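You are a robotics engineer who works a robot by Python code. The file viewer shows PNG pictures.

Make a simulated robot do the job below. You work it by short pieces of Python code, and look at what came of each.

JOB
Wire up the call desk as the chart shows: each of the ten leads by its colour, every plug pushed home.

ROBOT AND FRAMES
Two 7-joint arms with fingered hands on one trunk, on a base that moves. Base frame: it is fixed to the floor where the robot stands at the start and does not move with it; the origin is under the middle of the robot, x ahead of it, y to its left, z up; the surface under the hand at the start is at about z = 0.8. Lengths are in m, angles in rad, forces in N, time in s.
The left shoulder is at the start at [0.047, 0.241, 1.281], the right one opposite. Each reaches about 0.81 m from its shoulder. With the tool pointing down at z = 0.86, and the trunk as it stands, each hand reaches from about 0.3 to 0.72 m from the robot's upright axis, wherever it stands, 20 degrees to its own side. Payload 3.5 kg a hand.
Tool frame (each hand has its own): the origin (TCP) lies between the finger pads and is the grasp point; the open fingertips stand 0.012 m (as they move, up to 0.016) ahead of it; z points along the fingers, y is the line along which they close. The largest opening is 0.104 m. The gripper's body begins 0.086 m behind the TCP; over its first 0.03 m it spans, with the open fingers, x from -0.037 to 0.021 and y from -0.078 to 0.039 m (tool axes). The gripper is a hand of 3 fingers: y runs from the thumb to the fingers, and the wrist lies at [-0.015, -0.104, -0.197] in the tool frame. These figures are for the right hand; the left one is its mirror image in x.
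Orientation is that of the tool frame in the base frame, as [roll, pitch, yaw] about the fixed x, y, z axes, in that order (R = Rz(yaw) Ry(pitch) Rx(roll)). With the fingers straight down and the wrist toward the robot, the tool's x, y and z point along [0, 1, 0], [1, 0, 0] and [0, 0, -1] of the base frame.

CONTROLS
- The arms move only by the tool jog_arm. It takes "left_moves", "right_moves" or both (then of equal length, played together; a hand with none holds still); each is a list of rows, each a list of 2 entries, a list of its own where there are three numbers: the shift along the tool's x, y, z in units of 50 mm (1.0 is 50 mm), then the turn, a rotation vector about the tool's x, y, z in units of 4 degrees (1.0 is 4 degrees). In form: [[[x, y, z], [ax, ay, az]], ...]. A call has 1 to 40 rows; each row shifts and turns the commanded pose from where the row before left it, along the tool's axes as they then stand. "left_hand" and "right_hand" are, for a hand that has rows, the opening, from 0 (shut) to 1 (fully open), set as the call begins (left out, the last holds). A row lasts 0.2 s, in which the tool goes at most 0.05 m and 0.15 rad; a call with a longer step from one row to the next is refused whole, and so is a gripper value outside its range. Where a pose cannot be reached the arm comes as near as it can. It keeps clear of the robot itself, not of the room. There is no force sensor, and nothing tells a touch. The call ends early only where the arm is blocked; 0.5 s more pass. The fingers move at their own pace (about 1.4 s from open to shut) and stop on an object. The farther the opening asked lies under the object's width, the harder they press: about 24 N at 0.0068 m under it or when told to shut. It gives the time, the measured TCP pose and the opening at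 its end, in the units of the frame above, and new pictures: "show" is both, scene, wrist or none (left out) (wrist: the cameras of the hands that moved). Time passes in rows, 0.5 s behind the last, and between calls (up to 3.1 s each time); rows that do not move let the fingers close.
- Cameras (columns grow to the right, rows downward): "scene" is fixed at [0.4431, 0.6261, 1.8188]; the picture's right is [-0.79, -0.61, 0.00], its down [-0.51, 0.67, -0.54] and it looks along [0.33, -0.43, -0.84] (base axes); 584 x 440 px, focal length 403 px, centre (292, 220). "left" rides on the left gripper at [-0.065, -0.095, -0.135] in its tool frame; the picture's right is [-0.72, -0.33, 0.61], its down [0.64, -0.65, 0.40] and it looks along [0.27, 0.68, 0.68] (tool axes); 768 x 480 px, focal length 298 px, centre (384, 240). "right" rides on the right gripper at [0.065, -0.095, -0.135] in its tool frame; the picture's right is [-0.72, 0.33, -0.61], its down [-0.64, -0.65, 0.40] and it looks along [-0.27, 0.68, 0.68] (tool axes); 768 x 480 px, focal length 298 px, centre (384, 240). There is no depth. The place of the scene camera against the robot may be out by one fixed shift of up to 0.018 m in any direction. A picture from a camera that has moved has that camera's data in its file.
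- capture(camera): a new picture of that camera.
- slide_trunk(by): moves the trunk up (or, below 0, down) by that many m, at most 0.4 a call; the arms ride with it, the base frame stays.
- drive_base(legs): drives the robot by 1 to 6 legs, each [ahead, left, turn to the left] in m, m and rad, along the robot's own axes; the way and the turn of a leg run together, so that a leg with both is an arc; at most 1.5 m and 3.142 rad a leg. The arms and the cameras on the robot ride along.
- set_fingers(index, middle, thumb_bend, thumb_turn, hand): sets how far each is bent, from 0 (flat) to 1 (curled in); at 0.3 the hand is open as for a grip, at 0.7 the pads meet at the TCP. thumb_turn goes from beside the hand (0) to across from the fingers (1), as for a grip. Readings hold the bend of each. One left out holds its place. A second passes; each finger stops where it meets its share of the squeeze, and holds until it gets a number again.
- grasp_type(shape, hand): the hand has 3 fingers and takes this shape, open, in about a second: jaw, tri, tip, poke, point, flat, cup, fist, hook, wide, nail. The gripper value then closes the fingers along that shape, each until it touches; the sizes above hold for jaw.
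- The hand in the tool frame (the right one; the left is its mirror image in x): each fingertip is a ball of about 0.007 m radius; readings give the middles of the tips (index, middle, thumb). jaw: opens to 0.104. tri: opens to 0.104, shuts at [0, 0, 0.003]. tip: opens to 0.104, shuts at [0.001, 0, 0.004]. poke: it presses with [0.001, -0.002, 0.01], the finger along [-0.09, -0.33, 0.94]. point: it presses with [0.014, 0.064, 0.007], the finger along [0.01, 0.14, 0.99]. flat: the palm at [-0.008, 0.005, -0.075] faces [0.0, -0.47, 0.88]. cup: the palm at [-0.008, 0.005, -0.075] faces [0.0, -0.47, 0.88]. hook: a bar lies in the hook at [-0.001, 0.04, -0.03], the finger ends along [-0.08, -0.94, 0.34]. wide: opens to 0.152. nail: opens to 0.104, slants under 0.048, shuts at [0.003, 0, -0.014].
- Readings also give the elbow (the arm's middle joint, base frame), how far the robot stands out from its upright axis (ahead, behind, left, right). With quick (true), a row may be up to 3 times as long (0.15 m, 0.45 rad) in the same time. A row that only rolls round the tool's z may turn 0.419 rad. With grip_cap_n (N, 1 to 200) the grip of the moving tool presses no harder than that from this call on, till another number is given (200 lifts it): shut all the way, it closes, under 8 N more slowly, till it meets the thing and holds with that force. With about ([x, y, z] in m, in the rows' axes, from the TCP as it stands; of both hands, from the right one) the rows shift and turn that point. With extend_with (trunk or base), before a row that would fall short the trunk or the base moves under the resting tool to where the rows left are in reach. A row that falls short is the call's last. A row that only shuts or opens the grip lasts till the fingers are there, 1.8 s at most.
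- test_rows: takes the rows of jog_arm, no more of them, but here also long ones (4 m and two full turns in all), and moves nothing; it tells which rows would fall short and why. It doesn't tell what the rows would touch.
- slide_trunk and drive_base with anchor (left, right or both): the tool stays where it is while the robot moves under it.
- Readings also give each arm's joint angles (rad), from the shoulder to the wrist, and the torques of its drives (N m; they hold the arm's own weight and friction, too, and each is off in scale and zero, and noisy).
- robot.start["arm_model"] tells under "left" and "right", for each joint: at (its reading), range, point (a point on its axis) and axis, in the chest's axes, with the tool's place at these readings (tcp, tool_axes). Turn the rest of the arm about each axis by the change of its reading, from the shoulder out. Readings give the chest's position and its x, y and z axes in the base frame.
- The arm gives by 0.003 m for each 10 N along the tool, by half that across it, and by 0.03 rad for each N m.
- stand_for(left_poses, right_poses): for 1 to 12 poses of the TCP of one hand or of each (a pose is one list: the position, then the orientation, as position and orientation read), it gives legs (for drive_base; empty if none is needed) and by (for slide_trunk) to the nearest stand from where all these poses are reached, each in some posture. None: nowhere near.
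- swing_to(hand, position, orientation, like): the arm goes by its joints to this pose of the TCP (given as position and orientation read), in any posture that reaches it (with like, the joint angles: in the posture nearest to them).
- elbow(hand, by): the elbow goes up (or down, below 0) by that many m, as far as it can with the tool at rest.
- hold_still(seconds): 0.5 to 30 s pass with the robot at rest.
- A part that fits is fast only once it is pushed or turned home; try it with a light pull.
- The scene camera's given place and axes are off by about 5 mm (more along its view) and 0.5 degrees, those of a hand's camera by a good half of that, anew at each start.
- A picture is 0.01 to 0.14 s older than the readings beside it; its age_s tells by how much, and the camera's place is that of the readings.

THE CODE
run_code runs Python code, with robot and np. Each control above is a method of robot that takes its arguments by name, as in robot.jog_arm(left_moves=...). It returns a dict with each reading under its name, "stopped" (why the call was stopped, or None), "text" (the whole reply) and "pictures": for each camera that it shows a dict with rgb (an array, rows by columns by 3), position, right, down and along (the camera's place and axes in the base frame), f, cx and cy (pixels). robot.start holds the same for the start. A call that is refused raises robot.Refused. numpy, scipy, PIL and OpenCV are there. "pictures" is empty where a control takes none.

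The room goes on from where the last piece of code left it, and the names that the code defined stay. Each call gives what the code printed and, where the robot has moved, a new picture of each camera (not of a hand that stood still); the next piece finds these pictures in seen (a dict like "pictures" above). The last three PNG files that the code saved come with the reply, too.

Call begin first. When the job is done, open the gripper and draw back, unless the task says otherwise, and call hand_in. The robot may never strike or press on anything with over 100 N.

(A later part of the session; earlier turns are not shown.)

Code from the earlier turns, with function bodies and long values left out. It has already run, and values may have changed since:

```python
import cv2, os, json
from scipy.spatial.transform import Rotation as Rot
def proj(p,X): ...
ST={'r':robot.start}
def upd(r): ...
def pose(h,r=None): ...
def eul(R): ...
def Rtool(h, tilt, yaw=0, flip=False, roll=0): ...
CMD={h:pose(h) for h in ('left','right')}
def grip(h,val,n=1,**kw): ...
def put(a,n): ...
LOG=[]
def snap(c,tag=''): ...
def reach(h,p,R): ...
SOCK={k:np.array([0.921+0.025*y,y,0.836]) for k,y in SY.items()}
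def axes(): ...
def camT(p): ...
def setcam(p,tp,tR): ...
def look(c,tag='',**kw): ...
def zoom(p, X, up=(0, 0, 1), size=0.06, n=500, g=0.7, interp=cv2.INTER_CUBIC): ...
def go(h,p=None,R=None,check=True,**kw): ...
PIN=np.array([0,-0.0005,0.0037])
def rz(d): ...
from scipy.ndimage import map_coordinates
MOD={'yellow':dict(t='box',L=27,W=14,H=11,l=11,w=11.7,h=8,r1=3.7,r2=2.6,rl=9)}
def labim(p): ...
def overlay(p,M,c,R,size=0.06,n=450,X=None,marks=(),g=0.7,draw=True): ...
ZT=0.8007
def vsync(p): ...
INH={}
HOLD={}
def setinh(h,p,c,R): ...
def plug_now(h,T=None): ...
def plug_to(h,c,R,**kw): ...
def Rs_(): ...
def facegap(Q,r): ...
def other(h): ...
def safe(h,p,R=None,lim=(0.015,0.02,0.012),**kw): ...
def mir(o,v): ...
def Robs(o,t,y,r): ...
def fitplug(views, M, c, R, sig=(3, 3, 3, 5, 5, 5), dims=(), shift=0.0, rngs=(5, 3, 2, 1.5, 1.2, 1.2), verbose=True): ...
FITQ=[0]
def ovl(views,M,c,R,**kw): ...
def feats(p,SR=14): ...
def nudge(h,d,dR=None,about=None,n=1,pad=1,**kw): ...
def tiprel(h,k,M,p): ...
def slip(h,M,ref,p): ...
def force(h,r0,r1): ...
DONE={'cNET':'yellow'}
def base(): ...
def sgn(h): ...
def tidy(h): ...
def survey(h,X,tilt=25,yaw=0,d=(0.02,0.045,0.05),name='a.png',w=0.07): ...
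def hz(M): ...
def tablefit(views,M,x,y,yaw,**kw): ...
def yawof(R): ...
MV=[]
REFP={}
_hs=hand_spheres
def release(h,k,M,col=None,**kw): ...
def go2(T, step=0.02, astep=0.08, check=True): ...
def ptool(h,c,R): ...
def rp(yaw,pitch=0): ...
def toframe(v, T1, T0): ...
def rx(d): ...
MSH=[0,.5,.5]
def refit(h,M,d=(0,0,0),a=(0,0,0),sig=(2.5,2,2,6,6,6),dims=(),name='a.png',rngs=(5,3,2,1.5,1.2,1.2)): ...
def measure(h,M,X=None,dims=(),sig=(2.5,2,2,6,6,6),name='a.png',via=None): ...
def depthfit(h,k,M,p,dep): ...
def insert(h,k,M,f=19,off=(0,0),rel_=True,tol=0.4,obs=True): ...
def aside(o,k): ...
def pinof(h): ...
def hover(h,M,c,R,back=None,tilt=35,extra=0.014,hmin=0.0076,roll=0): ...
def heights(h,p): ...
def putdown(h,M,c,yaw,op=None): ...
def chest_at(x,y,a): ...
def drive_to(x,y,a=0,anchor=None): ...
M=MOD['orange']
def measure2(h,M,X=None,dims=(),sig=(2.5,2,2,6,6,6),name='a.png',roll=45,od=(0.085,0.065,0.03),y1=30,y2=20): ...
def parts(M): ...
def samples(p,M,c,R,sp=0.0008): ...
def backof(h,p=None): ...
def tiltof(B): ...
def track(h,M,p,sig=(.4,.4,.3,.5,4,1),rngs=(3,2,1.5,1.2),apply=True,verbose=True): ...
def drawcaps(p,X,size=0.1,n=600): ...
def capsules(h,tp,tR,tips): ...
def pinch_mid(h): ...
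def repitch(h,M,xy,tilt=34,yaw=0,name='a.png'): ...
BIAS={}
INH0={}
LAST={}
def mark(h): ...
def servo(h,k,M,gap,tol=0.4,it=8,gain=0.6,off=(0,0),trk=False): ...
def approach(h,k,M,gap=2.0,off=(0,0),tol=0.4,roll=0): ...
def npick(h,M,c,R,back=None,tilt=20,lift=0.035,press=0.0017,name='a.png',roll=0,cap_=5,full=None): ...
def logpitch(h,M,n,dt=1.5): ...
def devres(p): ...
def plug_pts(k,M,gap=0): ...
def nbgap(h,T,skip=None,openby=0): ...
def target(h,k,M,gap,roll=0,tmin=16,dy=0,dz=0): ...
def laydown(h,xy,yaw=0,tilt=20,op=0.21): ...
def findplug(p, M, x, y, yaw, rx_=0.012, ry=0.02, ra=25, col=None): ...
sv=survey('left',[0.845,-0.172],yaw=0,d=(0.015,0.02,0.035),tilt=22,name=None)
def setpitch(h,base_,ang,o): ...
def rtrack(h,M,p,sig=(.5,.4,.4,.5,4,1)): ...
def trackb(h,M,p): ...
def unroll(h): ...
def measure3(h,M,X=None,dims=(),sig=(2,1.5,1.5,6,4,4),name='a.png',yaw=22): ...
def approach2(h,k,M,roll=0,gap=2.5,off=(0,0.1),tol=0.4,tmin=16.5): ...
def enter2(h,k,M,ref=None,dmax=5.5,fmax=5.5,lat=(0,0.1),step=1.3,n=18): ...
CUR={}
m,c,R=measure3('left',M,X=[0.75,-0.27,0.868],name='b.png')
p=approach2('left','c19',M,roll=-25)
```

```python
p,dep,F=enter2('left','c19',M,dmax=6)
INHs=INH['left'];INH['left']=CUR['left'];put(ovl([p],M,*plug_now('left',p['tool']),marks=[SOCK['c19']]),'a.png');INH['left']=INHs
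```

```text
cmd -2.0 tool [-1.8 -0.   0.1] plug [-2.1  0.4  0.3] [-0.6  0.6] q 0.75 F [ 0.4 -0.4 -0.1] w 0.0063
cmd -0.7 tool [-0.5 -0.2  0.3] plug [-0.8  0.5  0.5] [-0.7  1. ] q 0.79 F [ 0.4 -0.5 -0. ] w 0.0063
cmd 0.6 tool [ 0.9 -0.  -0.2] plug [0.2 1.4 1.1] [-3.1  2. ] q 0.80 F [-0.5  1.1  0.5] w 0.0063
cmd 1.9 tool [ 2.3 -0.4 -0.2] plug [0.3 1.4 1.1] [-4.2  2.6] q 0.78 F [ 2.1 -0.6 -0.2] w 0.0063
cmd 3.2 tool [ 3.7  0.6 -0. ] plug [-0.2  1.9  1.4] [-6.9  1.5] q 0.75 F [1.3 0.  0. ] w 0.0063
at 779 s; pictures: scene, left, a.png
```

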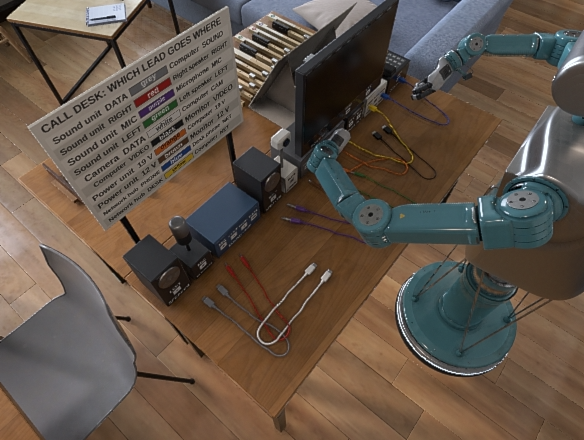

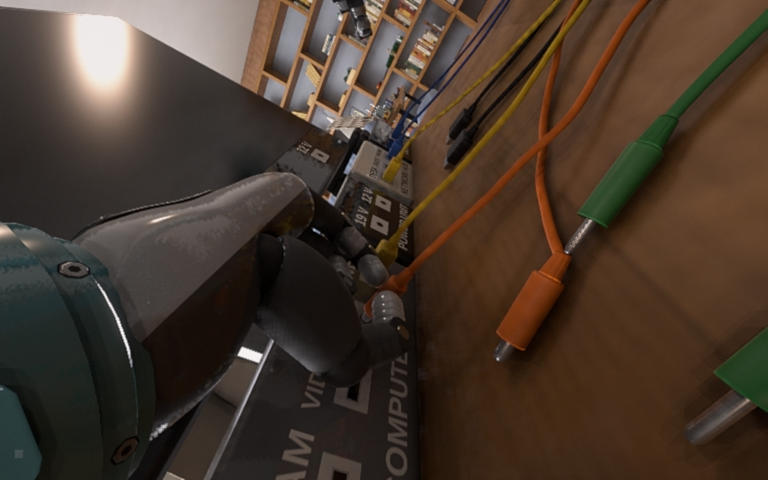

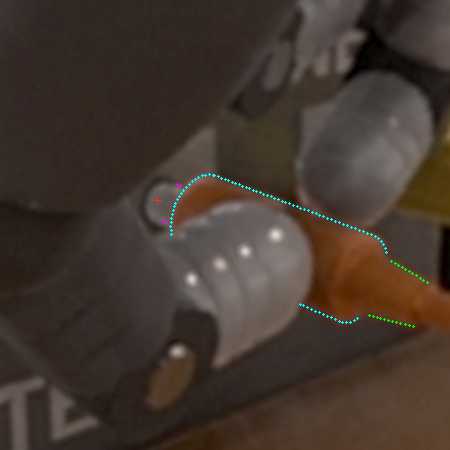

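```python
SE={}
def sockfit(p,k,M,dep,ang=(0,0),sig=(2.5,.25,.25,.5,4,3),views=None):
    R=Rs_()@Rot.from_euler('xyz',[0,ang[0],ang[1]],degrees=True).as_matrix();best=None
    for dd in(0,2.5,-2.5):
        o=-(M['l']-max(dep+dd,0))
        m,c,R1=fitplug(views or [p],dict(M,o=o),SOCK[k],R,sig=sig,verbose=False,rngs=(4,3,2,1.5,1.2));c=c+R1[:,0]*o*1e-3
        if best is None or FITQ[0]>best[0]+0.03:best=(FITQ[0],c,R1)
        if FITQ[0]>0.65:break
    q,c,R1=best;d=Rs_().T@(c+R1[:,0]*M['l']*1e-3-SOCK[k])*1e3
    return d[0],np.degrees(eul(Rs_().T@R1))[1:],q,c,R1
def push2(h,k,M,steps,dep,ang=(0,0),fmax=14,dstop=99,lat=(0,0.2),room=1.5,ref=None):
    ref=ref or REFP[h];ex,ey,ez=axes();p=[q for q in LOG if q['cam']==h][-1]
    def pin(p): return Rs_().T@(p['tool'][0]+p['tool'][1]@PIV[h]-SOCK[k])*1e3
    d=pin(p)
    for s in steps:
        er=np.clip((np.array(lat)-d[1:])*0.6,-1.2,1.2)
        nudge(h,(ex*s+ey*er[0]+ez*er[1])*1e-3,n=max(1,int(abs(s)/1.5)));p=look(h);d=pin(p)
        dp,an,q,c,R=sockfit(p,k,M,dep,ang);F=Rs_().T@force(h,ref['r'],p['r'])[0]
        if q>0.35:dep,ang=dp,an
        g=handgap(h,p['tool'])
        print('pinch',np.round(d,1),'depth %.1f'%dp,np.round(an,1),'q %.2f'%q,'F',np.round(F,1),'w',ST['r'][h+'_gripper_width'],'room %.1f'%g)
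        if s>0 and (q<0.3 or F[0]>fmax or dep>dstop or g<room+s):break
    put(ovl([p],M,c,R,marks=[SOCK[k]]),'a.png');SE[h]=(dep,ang);return p,dep,F
PIV={}
def handgap(h,T):
    s=-sgn(h);Q,r=_hs(h,*T,tips=ST['r'][h+'_fingertips']);g=facegap(Q[:36],r[:36]);n=axes()[0]
    # palm, flange ring and wrist drum as measured
    Q=T[0]+np.array([[-.012*s,.01,-.085],[-.015*s,-.067,-.1475],[-.015*s,-.104,-.197]])@T[1].T;r=np.array([.018,.038,.052])
    tall=np.array([top_at(q[1])>q[2]-rr for q,rr in zip(Q,r)])
    return min(g,facegap(Q[tall],r[tall]) if tall.any() else 9)*1e3
def top_at(y):
    if -0.54<y<0.02:return 1.25
    if y<0.19 or y>0.375:return 0.96
    return 0.885
h='left';k='c19';a,B=CUR[h];PIV[h]=a-B[:,0]*0.020
print(sockfit(p,k,M,2,(-5,0))[:3],handgap(h,p['tool']))
grip(h,0,n=2,grip_cap_n=14);p=look(h);dp,an,q,c,R=sockfit(p,k,M,2,(-5,0));print(dp,an,q)
p,dep,F=push2(h,k,M,[1.5]*5,dp,an,fmax=10)
```

```text
(np.float64(0.7295086489969), array([-6.0077,  0.2853]), np.float64(0.6703146531036539)) 9.992648530522603
0.3716778368792817 [-5.2456  0.6339] 0.15373586530046676
pinch [-27.6  -0.5  -1.5] depth 0.6 [-5.4  0.5] q 0.10 F [ 0.1 -0.3 -0.1] w 0.0 room 8.0
at 780 s; pictures: scene, left, a.png
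```

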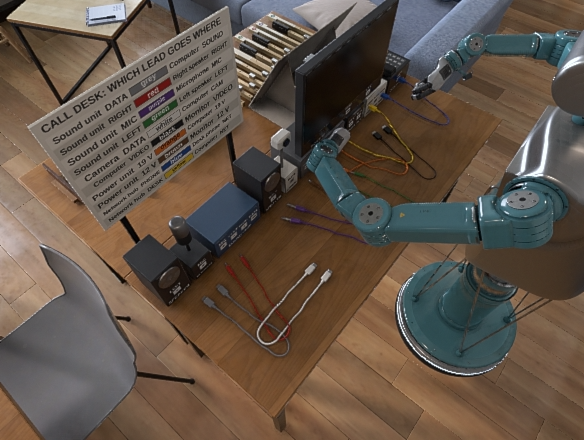

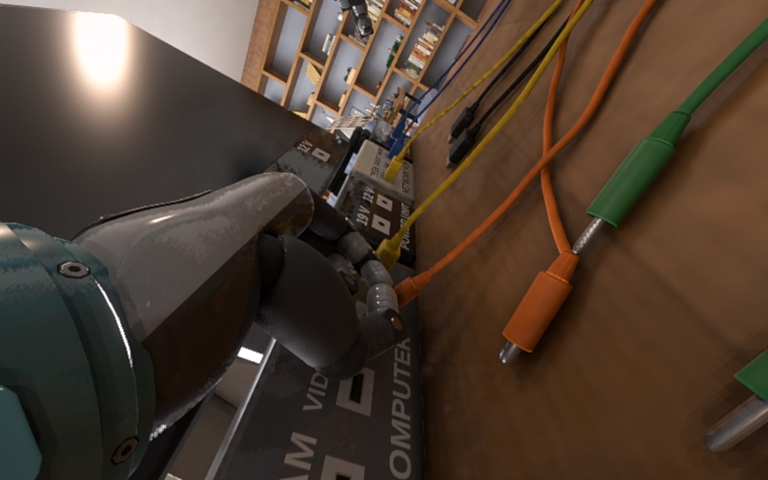

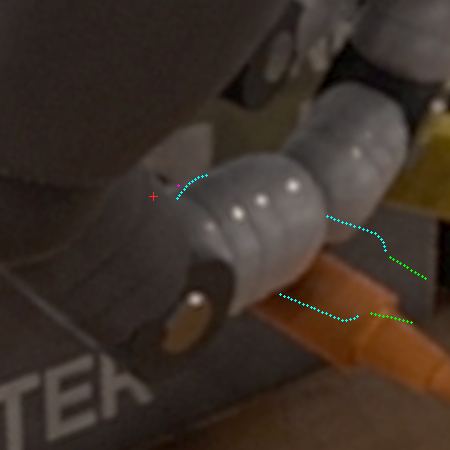

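```python
HOLD.clear()
safe('right',SOCK['c19']+mir('right',[-0.075,0.10,0.075]),Robs('right',55,-25,-20),lim=(0.012,0.018,0.008))
p=look('left');po=look('right');po['other']=p['tool'];p['other']=po['tool']
X=SOCK['c19']+[-0.03,0,-0.012]
put(np.hstack([zoom(q,X,size=0.11,n=600)['rgb'] for q in(p,po)]),'a.png')
```

```text
at 782 s; pictures: scene, right, a.png
```

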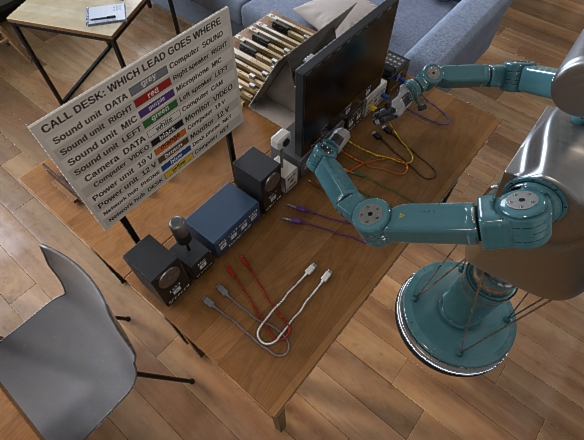

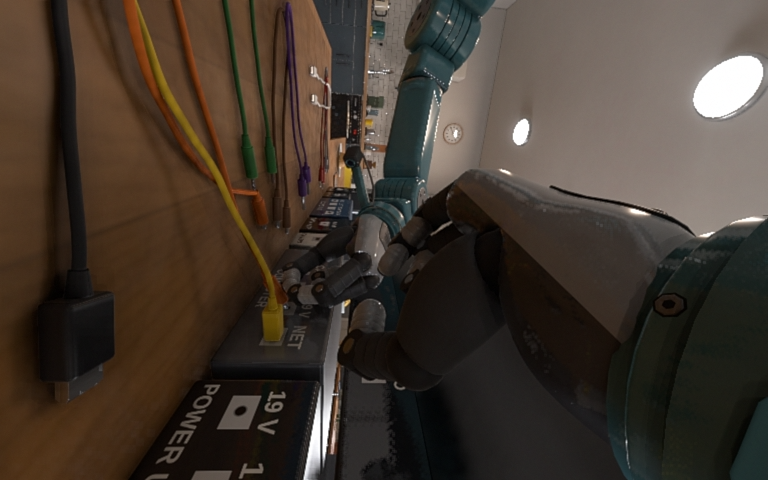

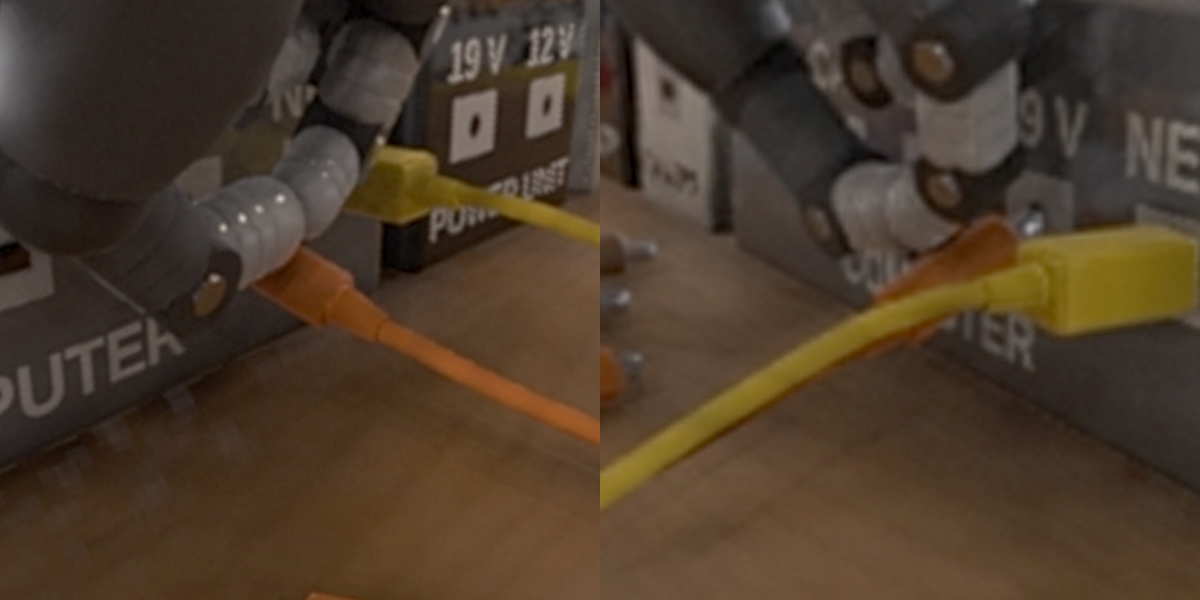

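```python
import inspect
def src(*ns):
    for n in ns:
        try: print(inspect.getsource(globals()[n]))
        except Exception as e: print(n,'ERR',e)
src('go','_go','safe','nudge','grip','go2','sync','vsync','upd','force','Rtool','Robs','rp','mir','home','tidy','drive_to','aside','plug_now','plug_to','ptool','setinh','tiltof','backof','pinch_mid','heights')
```

```text
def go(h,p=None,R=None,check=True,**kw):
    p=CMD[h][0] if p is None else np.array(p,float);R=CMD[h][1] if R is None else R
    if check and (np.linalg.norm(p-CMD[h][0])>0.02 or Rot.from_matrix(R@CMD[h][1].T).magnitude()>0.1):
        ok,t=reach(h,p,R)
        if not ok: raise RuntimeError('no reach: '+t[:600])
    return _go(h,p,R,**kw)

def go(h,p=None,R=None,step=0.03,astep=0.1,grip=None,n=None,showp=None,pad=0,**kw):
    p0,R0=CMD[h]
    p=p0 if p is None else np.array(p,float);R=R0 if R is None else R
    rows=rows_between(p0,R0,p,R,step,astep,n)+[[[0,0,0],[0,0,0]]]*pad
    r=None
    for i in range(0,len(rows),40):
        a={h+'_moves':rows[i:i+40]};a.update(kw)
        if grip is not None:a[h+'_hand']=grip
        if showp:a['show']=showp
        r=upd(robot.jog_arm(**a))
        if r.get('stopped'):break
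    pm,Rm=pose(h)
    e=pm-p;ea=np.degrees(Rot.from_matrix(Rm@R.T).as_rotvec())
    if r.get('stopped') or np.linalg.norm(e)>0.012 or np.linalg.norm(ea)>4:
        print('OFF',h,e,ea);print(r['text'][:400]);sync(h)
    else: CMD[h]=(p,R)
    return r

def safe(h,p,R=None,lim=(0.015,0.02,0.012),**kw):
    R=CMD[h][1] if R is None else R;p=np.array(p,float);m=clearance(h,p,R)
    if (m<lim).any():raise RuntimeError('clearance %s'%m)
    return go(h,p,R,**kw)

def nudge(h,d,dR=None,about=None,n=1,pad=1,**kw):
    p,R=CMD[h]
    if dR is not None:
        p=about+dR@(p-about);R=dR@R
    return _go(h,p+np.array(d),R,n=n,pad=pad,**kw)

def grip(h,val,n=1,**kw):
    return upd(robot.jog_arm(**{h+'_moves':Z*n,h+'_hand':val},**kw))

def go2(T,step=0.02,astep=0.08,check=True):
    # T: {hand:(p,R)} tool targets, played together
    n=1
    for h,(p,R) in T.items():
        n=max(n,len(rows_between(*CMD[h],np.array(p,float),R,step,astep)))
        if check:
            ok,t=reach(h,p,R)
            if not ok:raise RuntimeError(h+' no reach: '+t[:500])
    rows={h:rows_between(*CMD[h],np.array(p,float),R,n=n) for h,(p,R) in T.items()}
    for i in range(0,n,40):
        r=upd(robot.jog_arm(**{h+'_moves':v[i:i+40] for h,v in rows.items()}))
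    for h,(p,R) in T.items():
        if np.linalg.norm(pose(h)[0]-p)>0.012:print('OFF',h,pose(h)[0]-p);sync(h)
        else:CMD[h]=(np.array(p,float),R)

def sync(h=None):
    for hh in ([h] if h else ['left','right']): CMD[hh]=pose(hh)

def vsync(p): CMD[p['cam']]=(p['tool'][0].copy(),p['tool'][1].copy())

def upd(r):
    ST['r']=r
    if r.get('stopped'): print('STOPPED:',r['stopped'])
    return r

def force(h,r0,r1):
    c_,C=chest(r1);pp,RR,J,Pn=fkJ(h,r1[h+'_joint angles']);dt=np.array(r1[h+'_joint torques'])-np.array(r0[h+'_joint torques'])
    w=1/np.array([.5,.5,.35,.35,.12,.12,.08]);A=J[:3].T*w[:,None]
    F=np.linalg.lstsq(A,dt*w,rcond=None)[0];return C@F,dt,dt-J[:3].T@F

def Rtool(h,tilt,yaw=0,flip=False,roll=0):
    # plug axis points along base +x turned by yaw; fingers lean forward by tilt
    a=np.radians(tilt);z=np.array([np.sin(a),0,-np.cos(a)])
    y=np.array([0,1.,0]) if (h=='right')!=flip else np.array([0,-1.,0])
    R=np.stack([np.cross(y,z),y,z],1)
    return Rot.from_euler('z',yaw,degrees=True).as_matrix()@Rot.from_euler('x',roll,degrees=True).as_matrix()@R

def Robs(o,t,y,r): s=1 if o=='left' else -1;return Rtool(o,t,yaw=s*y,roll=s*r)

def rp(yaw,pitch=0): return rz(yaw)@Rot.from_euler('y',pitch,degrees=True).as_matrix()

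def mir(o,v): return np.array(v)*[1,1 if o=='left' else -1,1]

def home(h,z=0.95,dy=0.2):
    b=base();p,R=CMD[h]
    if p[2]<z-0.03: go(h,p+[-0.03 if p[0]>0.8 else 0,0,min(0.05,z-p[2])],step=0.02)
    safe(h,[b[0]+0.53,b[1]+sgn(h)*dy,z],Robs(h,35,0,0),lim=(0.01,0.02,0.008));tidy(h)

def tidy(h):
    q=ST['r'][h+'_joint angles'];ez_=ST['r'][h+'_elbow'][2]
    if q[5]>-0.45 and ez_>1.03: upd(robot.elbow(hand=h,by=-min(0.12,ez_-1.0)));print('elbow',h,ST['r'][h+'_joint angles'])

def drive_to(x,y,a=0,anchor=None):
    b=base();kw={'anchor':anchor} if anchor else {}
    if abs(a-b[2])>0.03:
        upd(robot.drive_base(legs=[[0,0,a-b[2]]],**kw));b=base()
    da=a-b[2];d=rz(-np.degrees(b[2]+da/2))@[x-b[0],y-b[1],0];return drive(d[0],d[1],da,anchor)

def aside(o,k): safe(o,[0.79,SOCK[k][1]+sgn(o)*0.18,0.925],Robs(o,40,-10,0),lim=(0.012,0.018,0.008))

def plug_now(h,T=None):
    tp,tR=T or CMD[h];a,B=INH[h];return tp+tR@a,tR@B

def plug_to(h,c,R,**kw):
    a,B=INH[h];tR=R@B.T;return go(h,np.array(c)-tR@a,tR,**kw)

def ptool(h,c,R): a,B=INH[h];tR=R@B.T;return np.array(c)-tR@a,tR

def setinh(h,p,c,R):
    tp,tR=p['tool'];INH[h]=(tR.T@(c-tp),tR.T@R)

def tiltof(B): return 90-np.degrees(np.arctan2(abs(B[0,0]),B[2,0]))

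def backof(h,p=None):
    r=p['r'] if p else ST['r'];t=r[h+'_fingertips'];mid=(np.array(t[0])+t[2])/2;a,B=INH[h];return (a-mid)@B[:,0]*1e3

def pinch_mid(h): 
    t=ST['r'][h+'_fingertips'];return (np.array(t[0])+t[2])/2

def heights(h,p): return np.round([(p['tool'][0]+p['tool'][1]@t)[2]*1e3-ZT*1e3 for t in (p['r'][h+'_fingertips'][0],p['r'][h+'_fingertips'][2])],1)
at 782 s; pictures: none, as the robot has not moved
```

```python
pl=look('left');pr=look('right');ps=snap('scene')
print(pl['nk'],pr['nk'],ST['r']['left_fingertips'],pose('left')[0],CMD['left'][0])
X=SOCK['c19']+[-0.015,0,-0.005]
put(np.hstack([zoom(pl,X,size=0.08,n=600)['rgb'],zoom(pr,X,size=0.08,n=600)['rgb']]),'a.png')
put(np.vstack([pl['rgb'],pr['rgb']]),'b.png')
put(cv2.resize(ps['rgb'],None,fx=2,fy=2,interpolation=cv2.INTER_CUBIC),'c.png')
```

```text
22 18 [[-0.0039, 0.004, -0.0137], [0.0074, -0.0019, -0.0588], [-0.0022, -0.007, -0.0154]] [ 0.8958 -0.2051  0.8339] [ 0.8963 -0.2055  0.8339]
at 782 s; pictures: a.png, b.png, c.png
```

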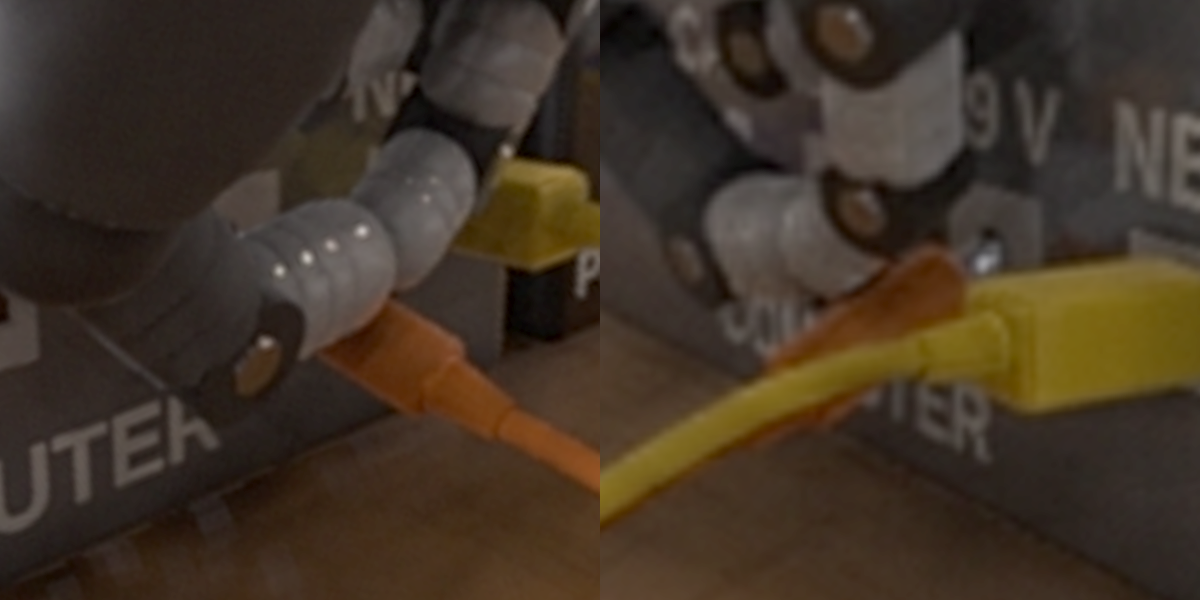

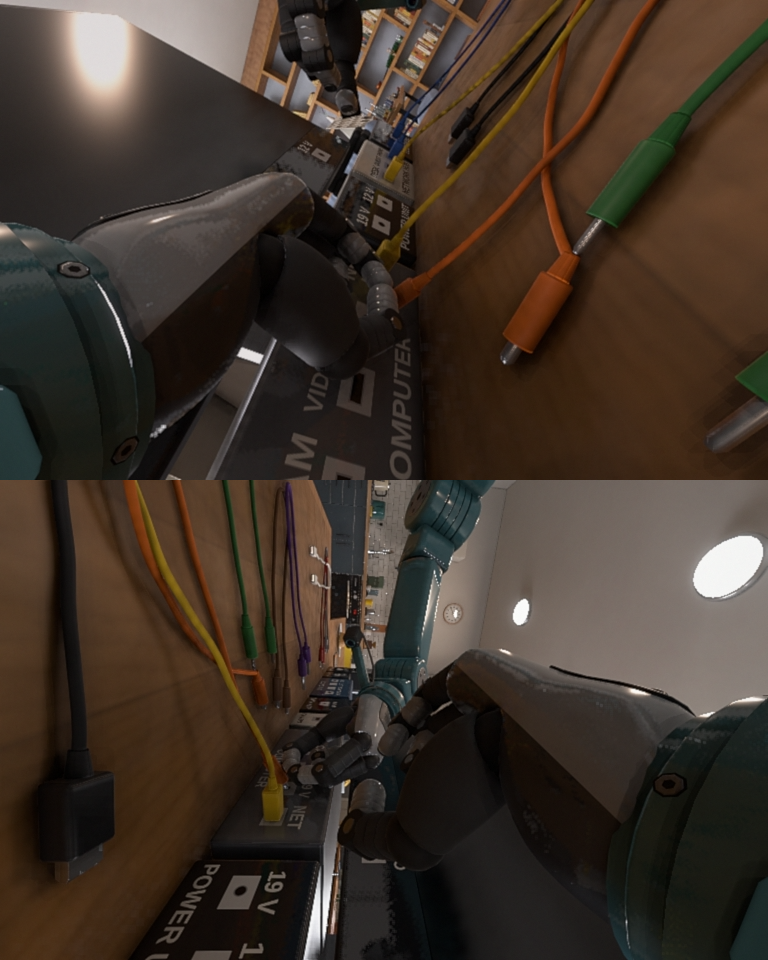

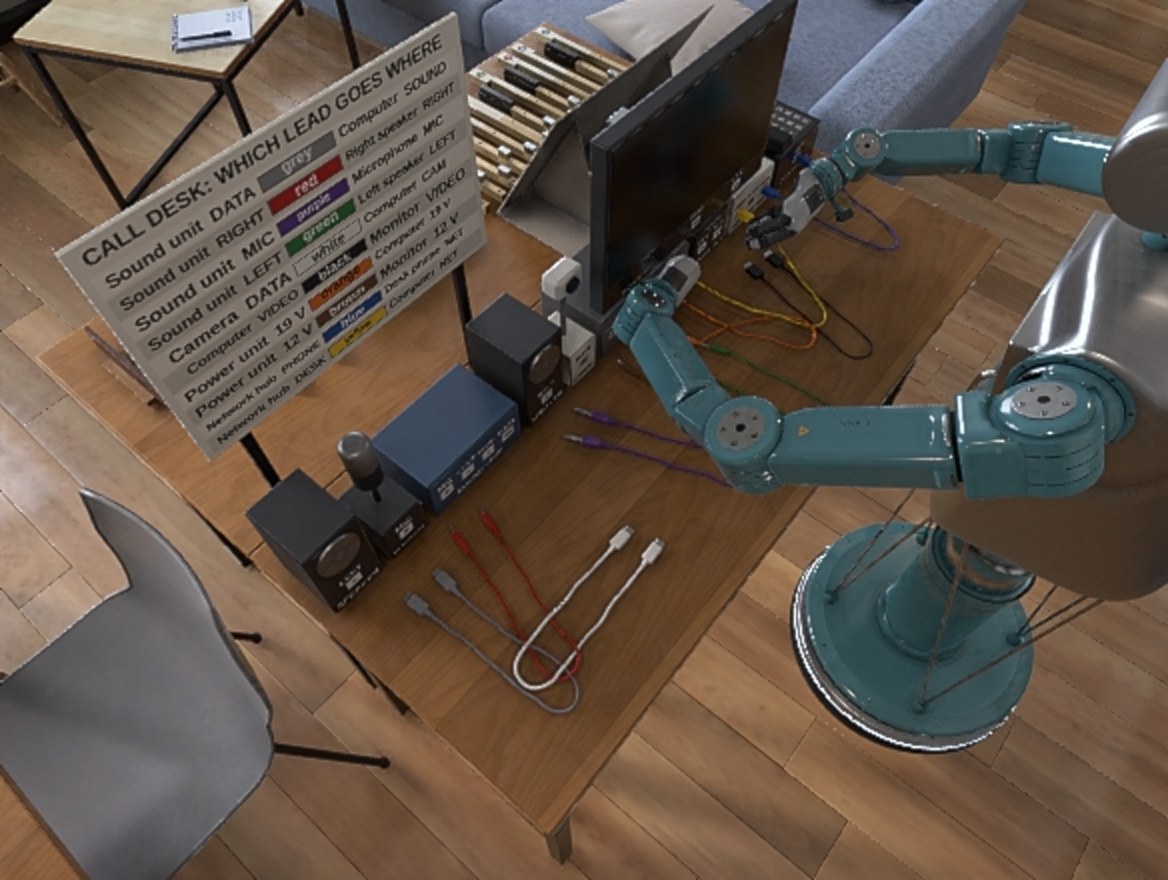

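```python
h='left';k='c19';M=MOD['orange']
vsync(pl)
go(h,CMD[h][0]+[-0.001,0,0.006],step=0.003,check=False)
go(h,CMD[h][0]+[-0.022,0.004,0.018],step=0.008,check=False,pad=1)
pl=look('left');pr=look('right');pl['other']=pr['tool'];pr['other']=pl['tool']
dp,an,q,c,R=sockfit(pl,k,M,1.0,(-25,0),sig=(2.5,1,1,.5,8,8),views=[pl,pr]);print(dp,an,q,c)
put(ovl([pl,pr],M,c,R,marks=[SOCK[k]]),'a.png')
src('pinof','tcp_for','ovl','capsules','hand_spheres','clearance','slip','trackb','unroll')
```

```text
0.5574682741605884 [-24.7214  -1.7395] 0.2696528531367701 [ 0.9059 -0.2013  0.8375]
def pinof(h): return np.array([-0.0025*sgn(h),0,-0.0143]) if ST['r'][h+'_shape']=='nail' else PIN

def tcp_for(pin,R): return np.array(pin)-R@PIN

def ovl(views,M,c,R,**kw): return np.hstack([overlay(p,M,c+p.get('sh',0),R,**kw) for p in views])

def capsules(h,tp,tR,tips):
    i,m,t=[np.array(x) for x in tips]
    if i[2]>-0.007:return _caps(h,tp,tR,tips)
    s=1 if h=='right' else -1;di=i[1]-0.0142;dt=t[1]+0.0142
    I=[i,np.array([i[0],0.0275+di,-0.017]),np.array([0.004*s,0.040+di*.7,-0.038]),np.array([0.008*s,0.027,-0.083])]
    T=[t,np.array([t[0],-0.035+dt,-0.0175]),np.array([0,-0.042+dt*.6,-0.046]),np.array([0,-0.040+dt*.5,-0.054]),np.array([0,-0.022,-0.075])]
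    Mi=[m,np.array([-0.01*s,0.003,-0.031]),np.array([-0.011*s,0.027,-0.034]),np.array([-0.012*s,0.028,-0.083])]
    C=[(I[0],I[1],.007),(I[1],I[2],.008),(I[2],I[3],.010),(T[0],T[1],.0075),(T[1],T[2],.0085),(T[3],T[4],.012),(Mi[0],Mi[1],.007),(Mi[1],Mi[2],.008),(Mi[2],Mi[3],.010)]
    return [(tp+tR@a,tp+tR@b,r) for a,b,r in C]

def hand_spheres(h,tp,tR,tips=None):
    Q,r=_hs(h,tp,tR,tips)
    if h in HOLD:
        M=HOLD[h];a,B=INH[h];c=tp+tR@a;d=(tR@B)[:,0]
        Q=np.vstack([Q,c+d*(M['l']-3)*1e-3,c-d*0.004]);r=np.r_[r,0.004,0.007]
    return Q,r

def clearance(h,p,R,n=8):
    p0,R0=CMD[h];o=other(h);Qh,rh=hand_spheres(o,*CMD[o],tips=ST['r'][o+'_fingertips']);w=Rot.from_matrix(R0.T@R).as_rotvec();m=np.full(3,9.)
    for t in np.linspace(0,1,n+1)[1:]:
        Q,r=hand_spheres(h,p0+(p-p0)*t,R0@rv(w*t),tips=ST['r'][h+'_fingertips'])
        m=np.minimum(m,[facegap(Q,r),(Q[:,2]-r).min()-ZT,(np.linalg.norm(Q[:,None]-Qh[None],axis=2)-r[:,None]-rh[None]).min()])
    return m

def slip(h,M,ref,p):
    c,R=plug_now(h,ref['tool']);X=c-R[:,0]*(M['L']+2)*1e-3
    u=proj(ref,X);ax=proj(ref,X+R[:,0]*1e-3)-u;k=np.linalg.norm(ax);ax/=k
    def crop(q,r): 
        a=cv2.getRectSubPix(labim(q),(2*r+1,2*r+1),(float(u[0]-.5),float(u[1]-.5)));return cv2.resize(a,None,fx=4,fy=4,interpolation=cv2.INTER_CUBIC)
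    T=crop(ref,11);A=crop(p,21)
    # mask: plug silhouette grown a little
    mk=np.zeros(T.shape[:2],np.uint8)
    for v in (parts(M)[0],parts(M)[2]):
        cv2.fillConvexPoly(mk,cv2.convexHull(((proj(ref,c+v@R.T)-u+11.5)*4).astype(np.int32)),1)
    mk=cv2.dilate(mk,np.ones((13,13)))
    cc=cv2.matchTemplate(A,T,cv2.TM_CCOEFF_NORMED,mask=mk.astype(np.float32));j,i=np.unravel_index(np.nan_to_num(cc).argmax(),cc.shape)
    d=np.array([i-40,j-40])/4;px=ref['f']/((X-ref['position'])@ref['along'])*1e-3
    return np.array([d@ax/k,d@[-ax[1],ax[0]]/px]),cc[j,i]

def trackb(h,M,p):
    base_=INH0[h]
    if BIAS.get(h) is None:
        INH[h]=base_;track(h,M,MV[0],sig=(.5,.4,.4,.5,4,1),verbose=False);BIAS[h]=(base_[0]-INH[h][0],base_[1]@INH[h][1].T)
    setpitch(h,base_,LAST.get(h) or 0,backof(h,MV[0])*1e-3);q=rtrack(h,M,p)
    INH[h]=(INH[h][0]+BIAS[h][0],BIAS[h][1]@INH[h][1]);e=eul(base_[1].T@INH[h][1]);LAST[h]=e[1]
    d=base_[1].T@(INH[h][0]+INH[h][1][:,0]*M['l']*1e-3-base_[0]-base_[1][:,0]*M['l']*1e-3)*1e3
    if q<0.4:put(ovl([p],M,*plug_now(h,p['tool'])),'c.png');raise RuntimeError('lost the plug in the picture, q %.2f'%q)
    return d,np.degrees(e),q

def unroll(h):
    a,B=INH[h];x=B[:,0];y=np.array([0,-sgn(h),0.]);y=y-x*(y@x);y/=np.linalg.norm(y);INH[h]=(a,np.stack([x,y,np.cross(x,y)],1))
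at 784 s; pictures: scene, left, a.png
```

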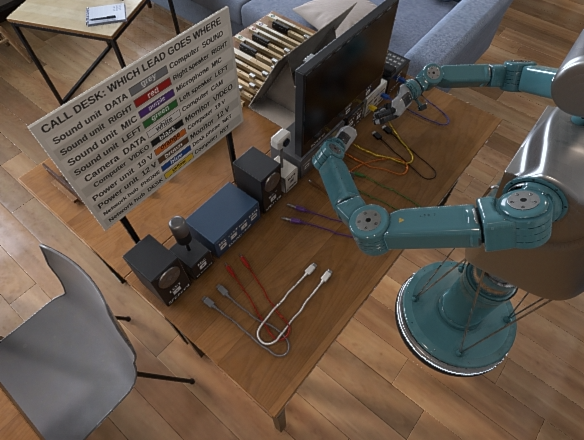

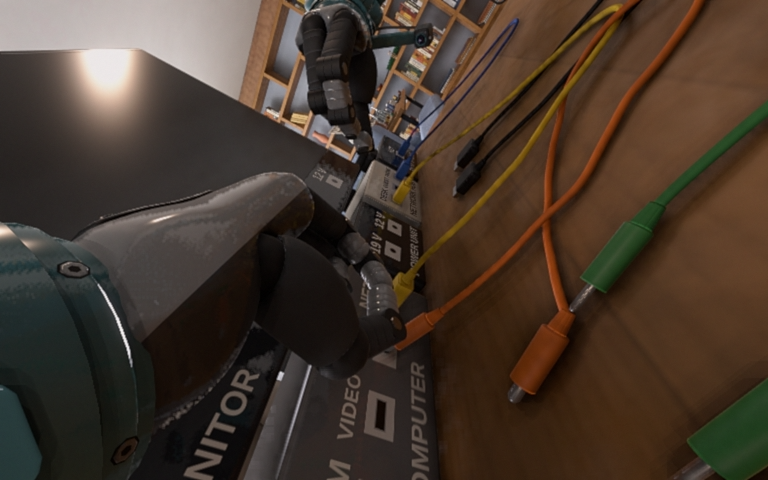

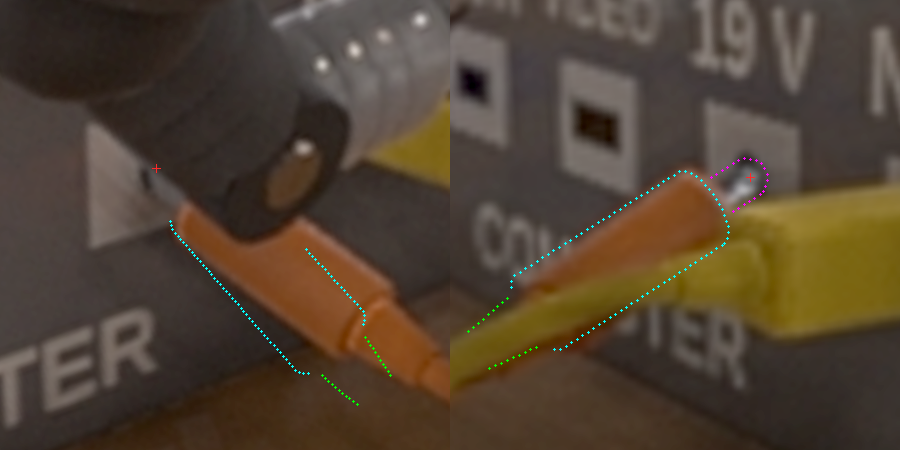

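```python
vsync(pl)
safe(h,[0.845,-0.185,0.885],Rtool(h,35,roll=-10),lim=(0.004,0.02,0.008))
upd(robot.grasp_type(shape='tip',hand=h))
grip(h,0.25,n=5,grip_cap_n=200)
print(ST['r']['left_fingertips'],PIN)
safe(h,[0.868,-0.175,0.858],Rtool(h,40,roll=-5),lim=(0.004,0.02,0.008),pad=1)
pl=look('left');pr=look('right');pl['other']=pr['tool'];pr['other']=pl['tool']
for a0 in [(-25,10),(-25,15),(-20,10)]:
    dp,an,q,c,R=sockfit(pl,k,M,1.0,a0,sig=(2.5,1,1,.5,8,8),views=[pl,pr]);print(dp,an,q,c)
put(ovl([pl,pr],M,c,R,marks=[SOCK[k]],n=600),'a.png')
```

```text
[[0.0003, 0.0199, 0.0041], [0.0084, -0.004, -0.0468], [-0.0008, -0.0205, 0.0032]] [ 0.     -0.0005  0.0037]
-0.32078409271208697 [-21.9966  11.2008] 0.5551363964950995 [ 0.905  -0.2016  0.8373]
0.12213295974906907 [-22.576   11.6497] 0.553270180655196 [ 0.9055 -0.2014  0.8377]
-0.2072086678795797 [-21.907   10.8184] 0.5399445583167986 [ 0.9051 -0.2016  0.8373]
at 790 s; pictures: scene, left, a.png
```

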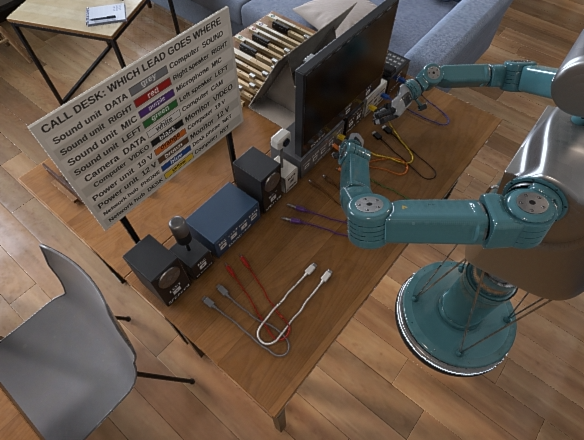

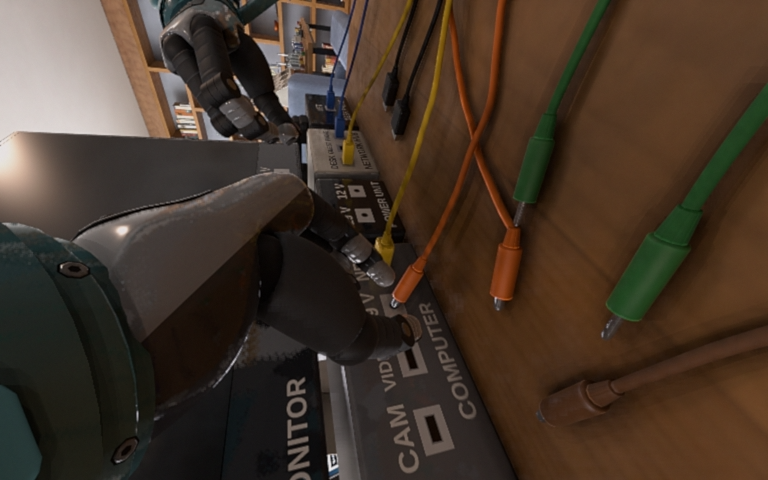

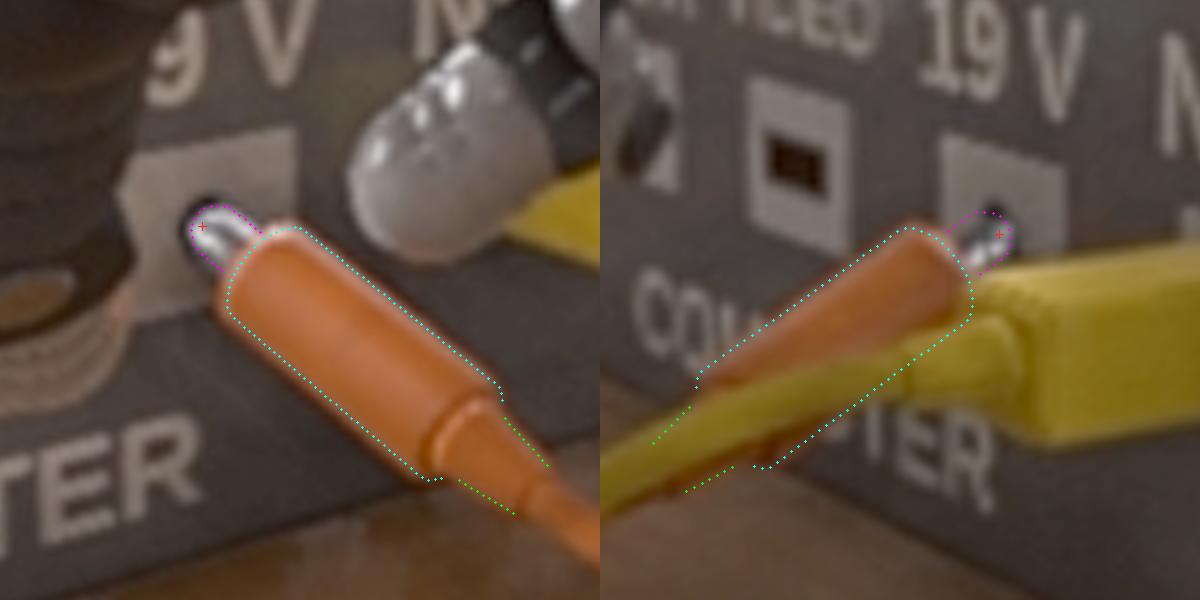

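```python
m,c,R=fitplug([pl,pr],M,c+R[:,0]*0.001,R,sig=(2,1.5,1.5,.5,4,4),shift=[0.3,0.3],rngs=(3,2,1.5,1.2))
put(ovl([pl,pr],M,c,R,marks=[SOCK[k]],n=500),'b.png')
def airpose(h,c,R,back=16,tilt=35,roll=0,dz=0):
    x=R[:,0];y=np.cross([0,0,1.],x);y/=np.linalg.norm(y);Rp=np.stack([x,y,np.cross(x,y)],1)
    Rg=Rp@Rtool(h,tilt,roll=roll);return c-x*back*1e-3+Rg[:,2]*dz*1e-3-Rg@pinof(h),Rg
T=airpose(h,c,R,17,35,-10);print(T[0],nbgap(h,T),handgap(h,T),reach(h,*T)[0])
safe(h,T[0]-T[1][:,2]*0.02,T[1],lim=(0.002,0.01,0.008),grip=0.21,pad=1)
pl=look(h);vsync(pl);pr=look('right');pl['other']=pr['tool'];pr['other']=pl['tool']
m,c,R=fitplug([pl,pr],M,c,R,sig=(1.5,1,1,.5,3,3),shift=[0.2,0.4],rngs=(3,2,1.5,1.2))
put(ovl([pl,pr],M,c,R,marks=[SOCK[k]],n=500),'a.png');print(ST['r']['left_joint angles'])
```

```text
fit c [ 0.9053 -0.2013  0.8376] rpy [ -0.5 -22.5  10.3] n 252 q 0.54 sd [0.3 0.3 0.3 0.  0.4 0.5] {} sh [0.1 0.1]
[ 0.8868 -0.2047  0.8332] {'cNET': -0.4} 13.96330608100817 True
fit c [ 0.9054 -0.2016  0.838 ] rpy [ -0.  -23.3   9.1] n 155 q 0.50 sd [0.4 0.4 0.3 0.  0.5 0.7] {} sh [0.  0.1]
[0.967, 0.588, -1.232, 1.74, 0.031, -0.49, -0.115]
at 791 s; pictures: scene, left, b.png, a.png
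```

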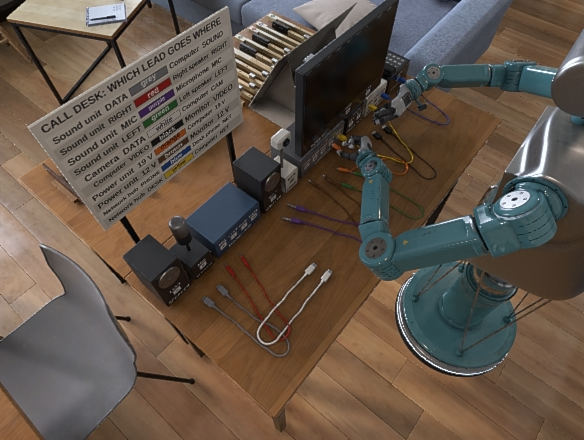

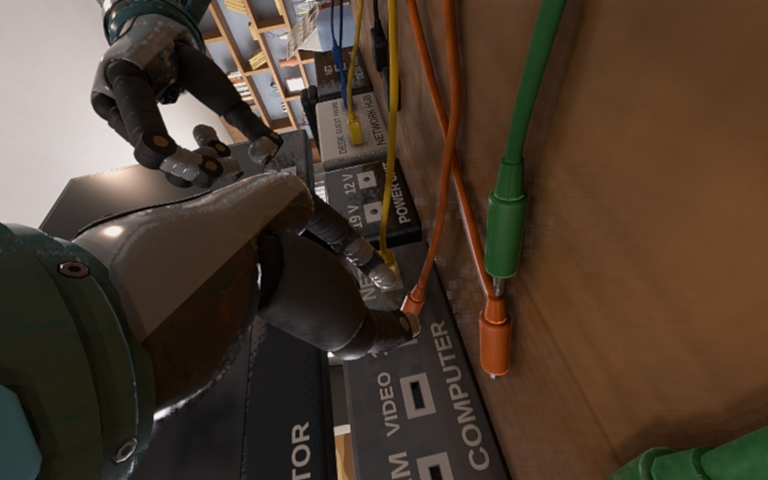

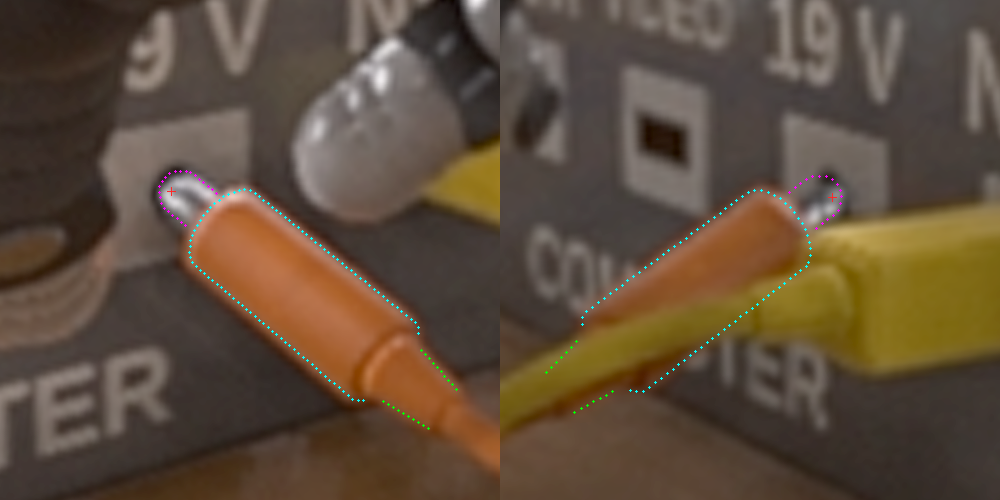

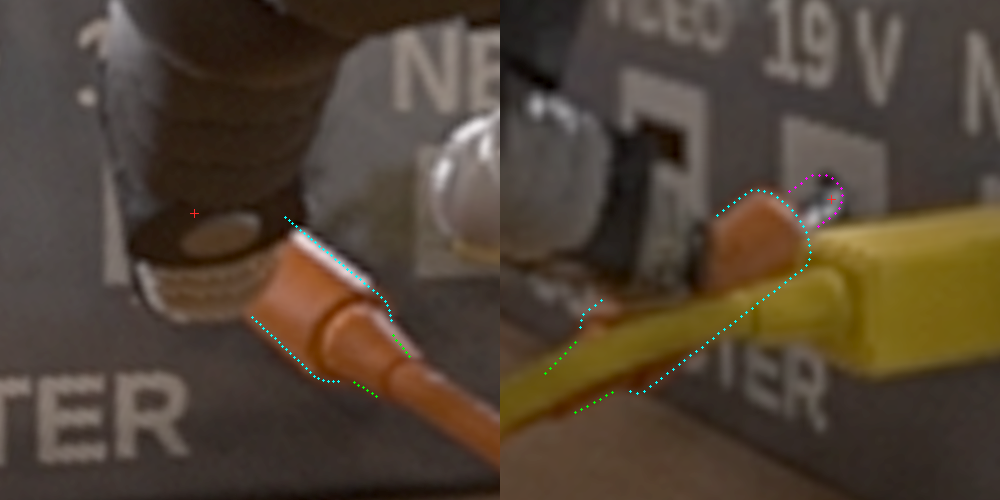

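```python
grip(h,0.185,n=2)
T=airpose(h,c,R,16,35,-12,dz=0.3);print(nbgap(h,T))
go(h,T[0]-T[1][:,2]*0.004,T[1],step=0.005,pad=1);p=look(h);vsync(p)
go(h,*T,step=0.002,pad=1);p0=look(h);print('err',(p0['tool'][0]-T[0])*1e3,p0['nk'])
pr0=look('right')
r=grip(h,0,n=6,grip_cap_n=8);print(r['left_gripper_width'],r['left_fingertips'])
p1=look(h);pr1=look('right');setinh(h,p1,c,R);HOLD[h]=M
X=c-R[:,0]*0.012
put(np.vstack([np.hstack([zoom(q,X,size=0.06,n=450)['rgb'] for q in (p0,p1)]),np.hstack([zoom(q,X,size=0.06,n=450)['rgb'] for q in (pr0,pr1)])]),'a.png')
```

```text
{'cNET': 3.0}
err [ 0.3594 -1.398   0.5773] 33
0.0076 [[-0.0014, 0.0102, 0.0047], [0.0079, -0.003, -0.0576], [-0.0001, -0.0109, 0.0026]]
at 796 s; pictures: scene, left, a.png
```

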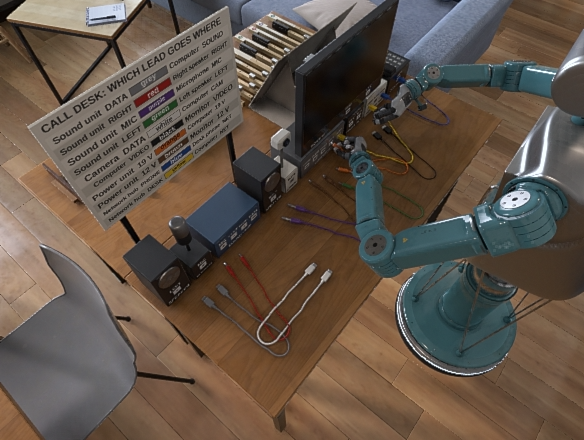

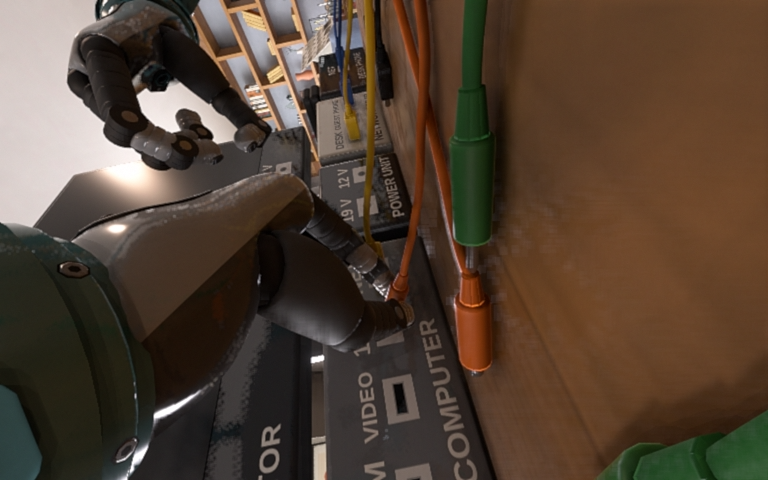

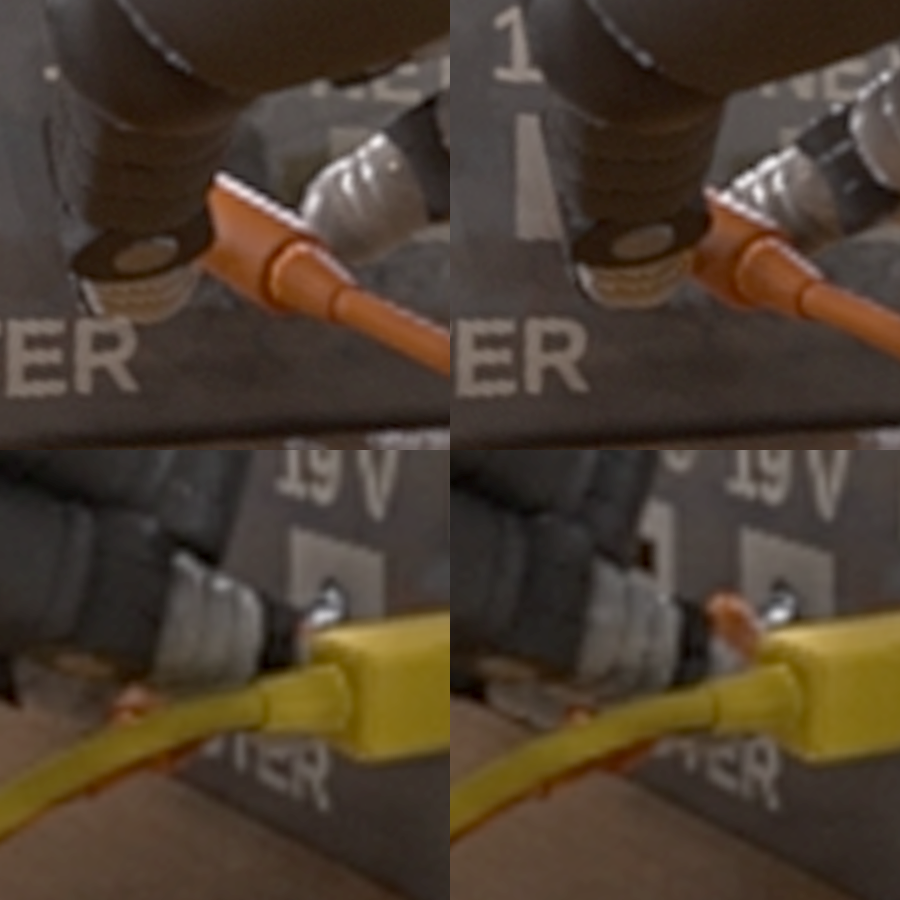

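```python
vsync(p1)
c0,R0=plug_now(h)
plug_to(h,c0+[-0.015,0.002,0.004],R0,step=0.004,pad=1,check=False)
pa=look(h);print(slip(h,M,p1,pa),ST['r']['left_gripper_width'],ST['r']['left_fingertips'])
plug_to(h,c0+[-0.04,0.006,0.012],rp(5,-5),step=0.006,astep=0.05,pad=1)
pb=look(h);print(slip(h,M,p1,pb),ST['r']['left_gripper_width'],ST['r']['left_fingertips'])
upd(robot.hold_still(seconds=5));pc=look(h);print(slip(h,M,p1,pc),ST['r']['left_gripper_width'],ST['r']['left_fingertips'])
put(np.hstack([overlay(q,M,*plug_now(h,q['tool']),n=400) for q in (pa,pb,pc)]),'a.png')
```

```text
(array([-0.077 , -0.1334]), np.float32(0.99062306)) 0.0076 [[-0.0014, 0.0102, 0.0047], [0.0082, -0.0017, -0.0591], [-0.0001, -0.0109, 0.0026]]
(array([-0.6804, -0.4234]), np.float32(0.9666658)) 0.0074 [[-0.0014, 0.0102, 0.0047], [0.0082, -0.0017, -0.0591], [-0.0001, -0.0109, 0.0026]]
(array([-0.4941, -0.4785]), np.float32(0.9667663)) 0.0074 [[-0.0014, 0.0102, 0.0047], [0.0082, -0.0017, -0.0591], [-0.0001, -0.0109, 0.0026]]
at 804 s; pictures: scene, left, a.png
```

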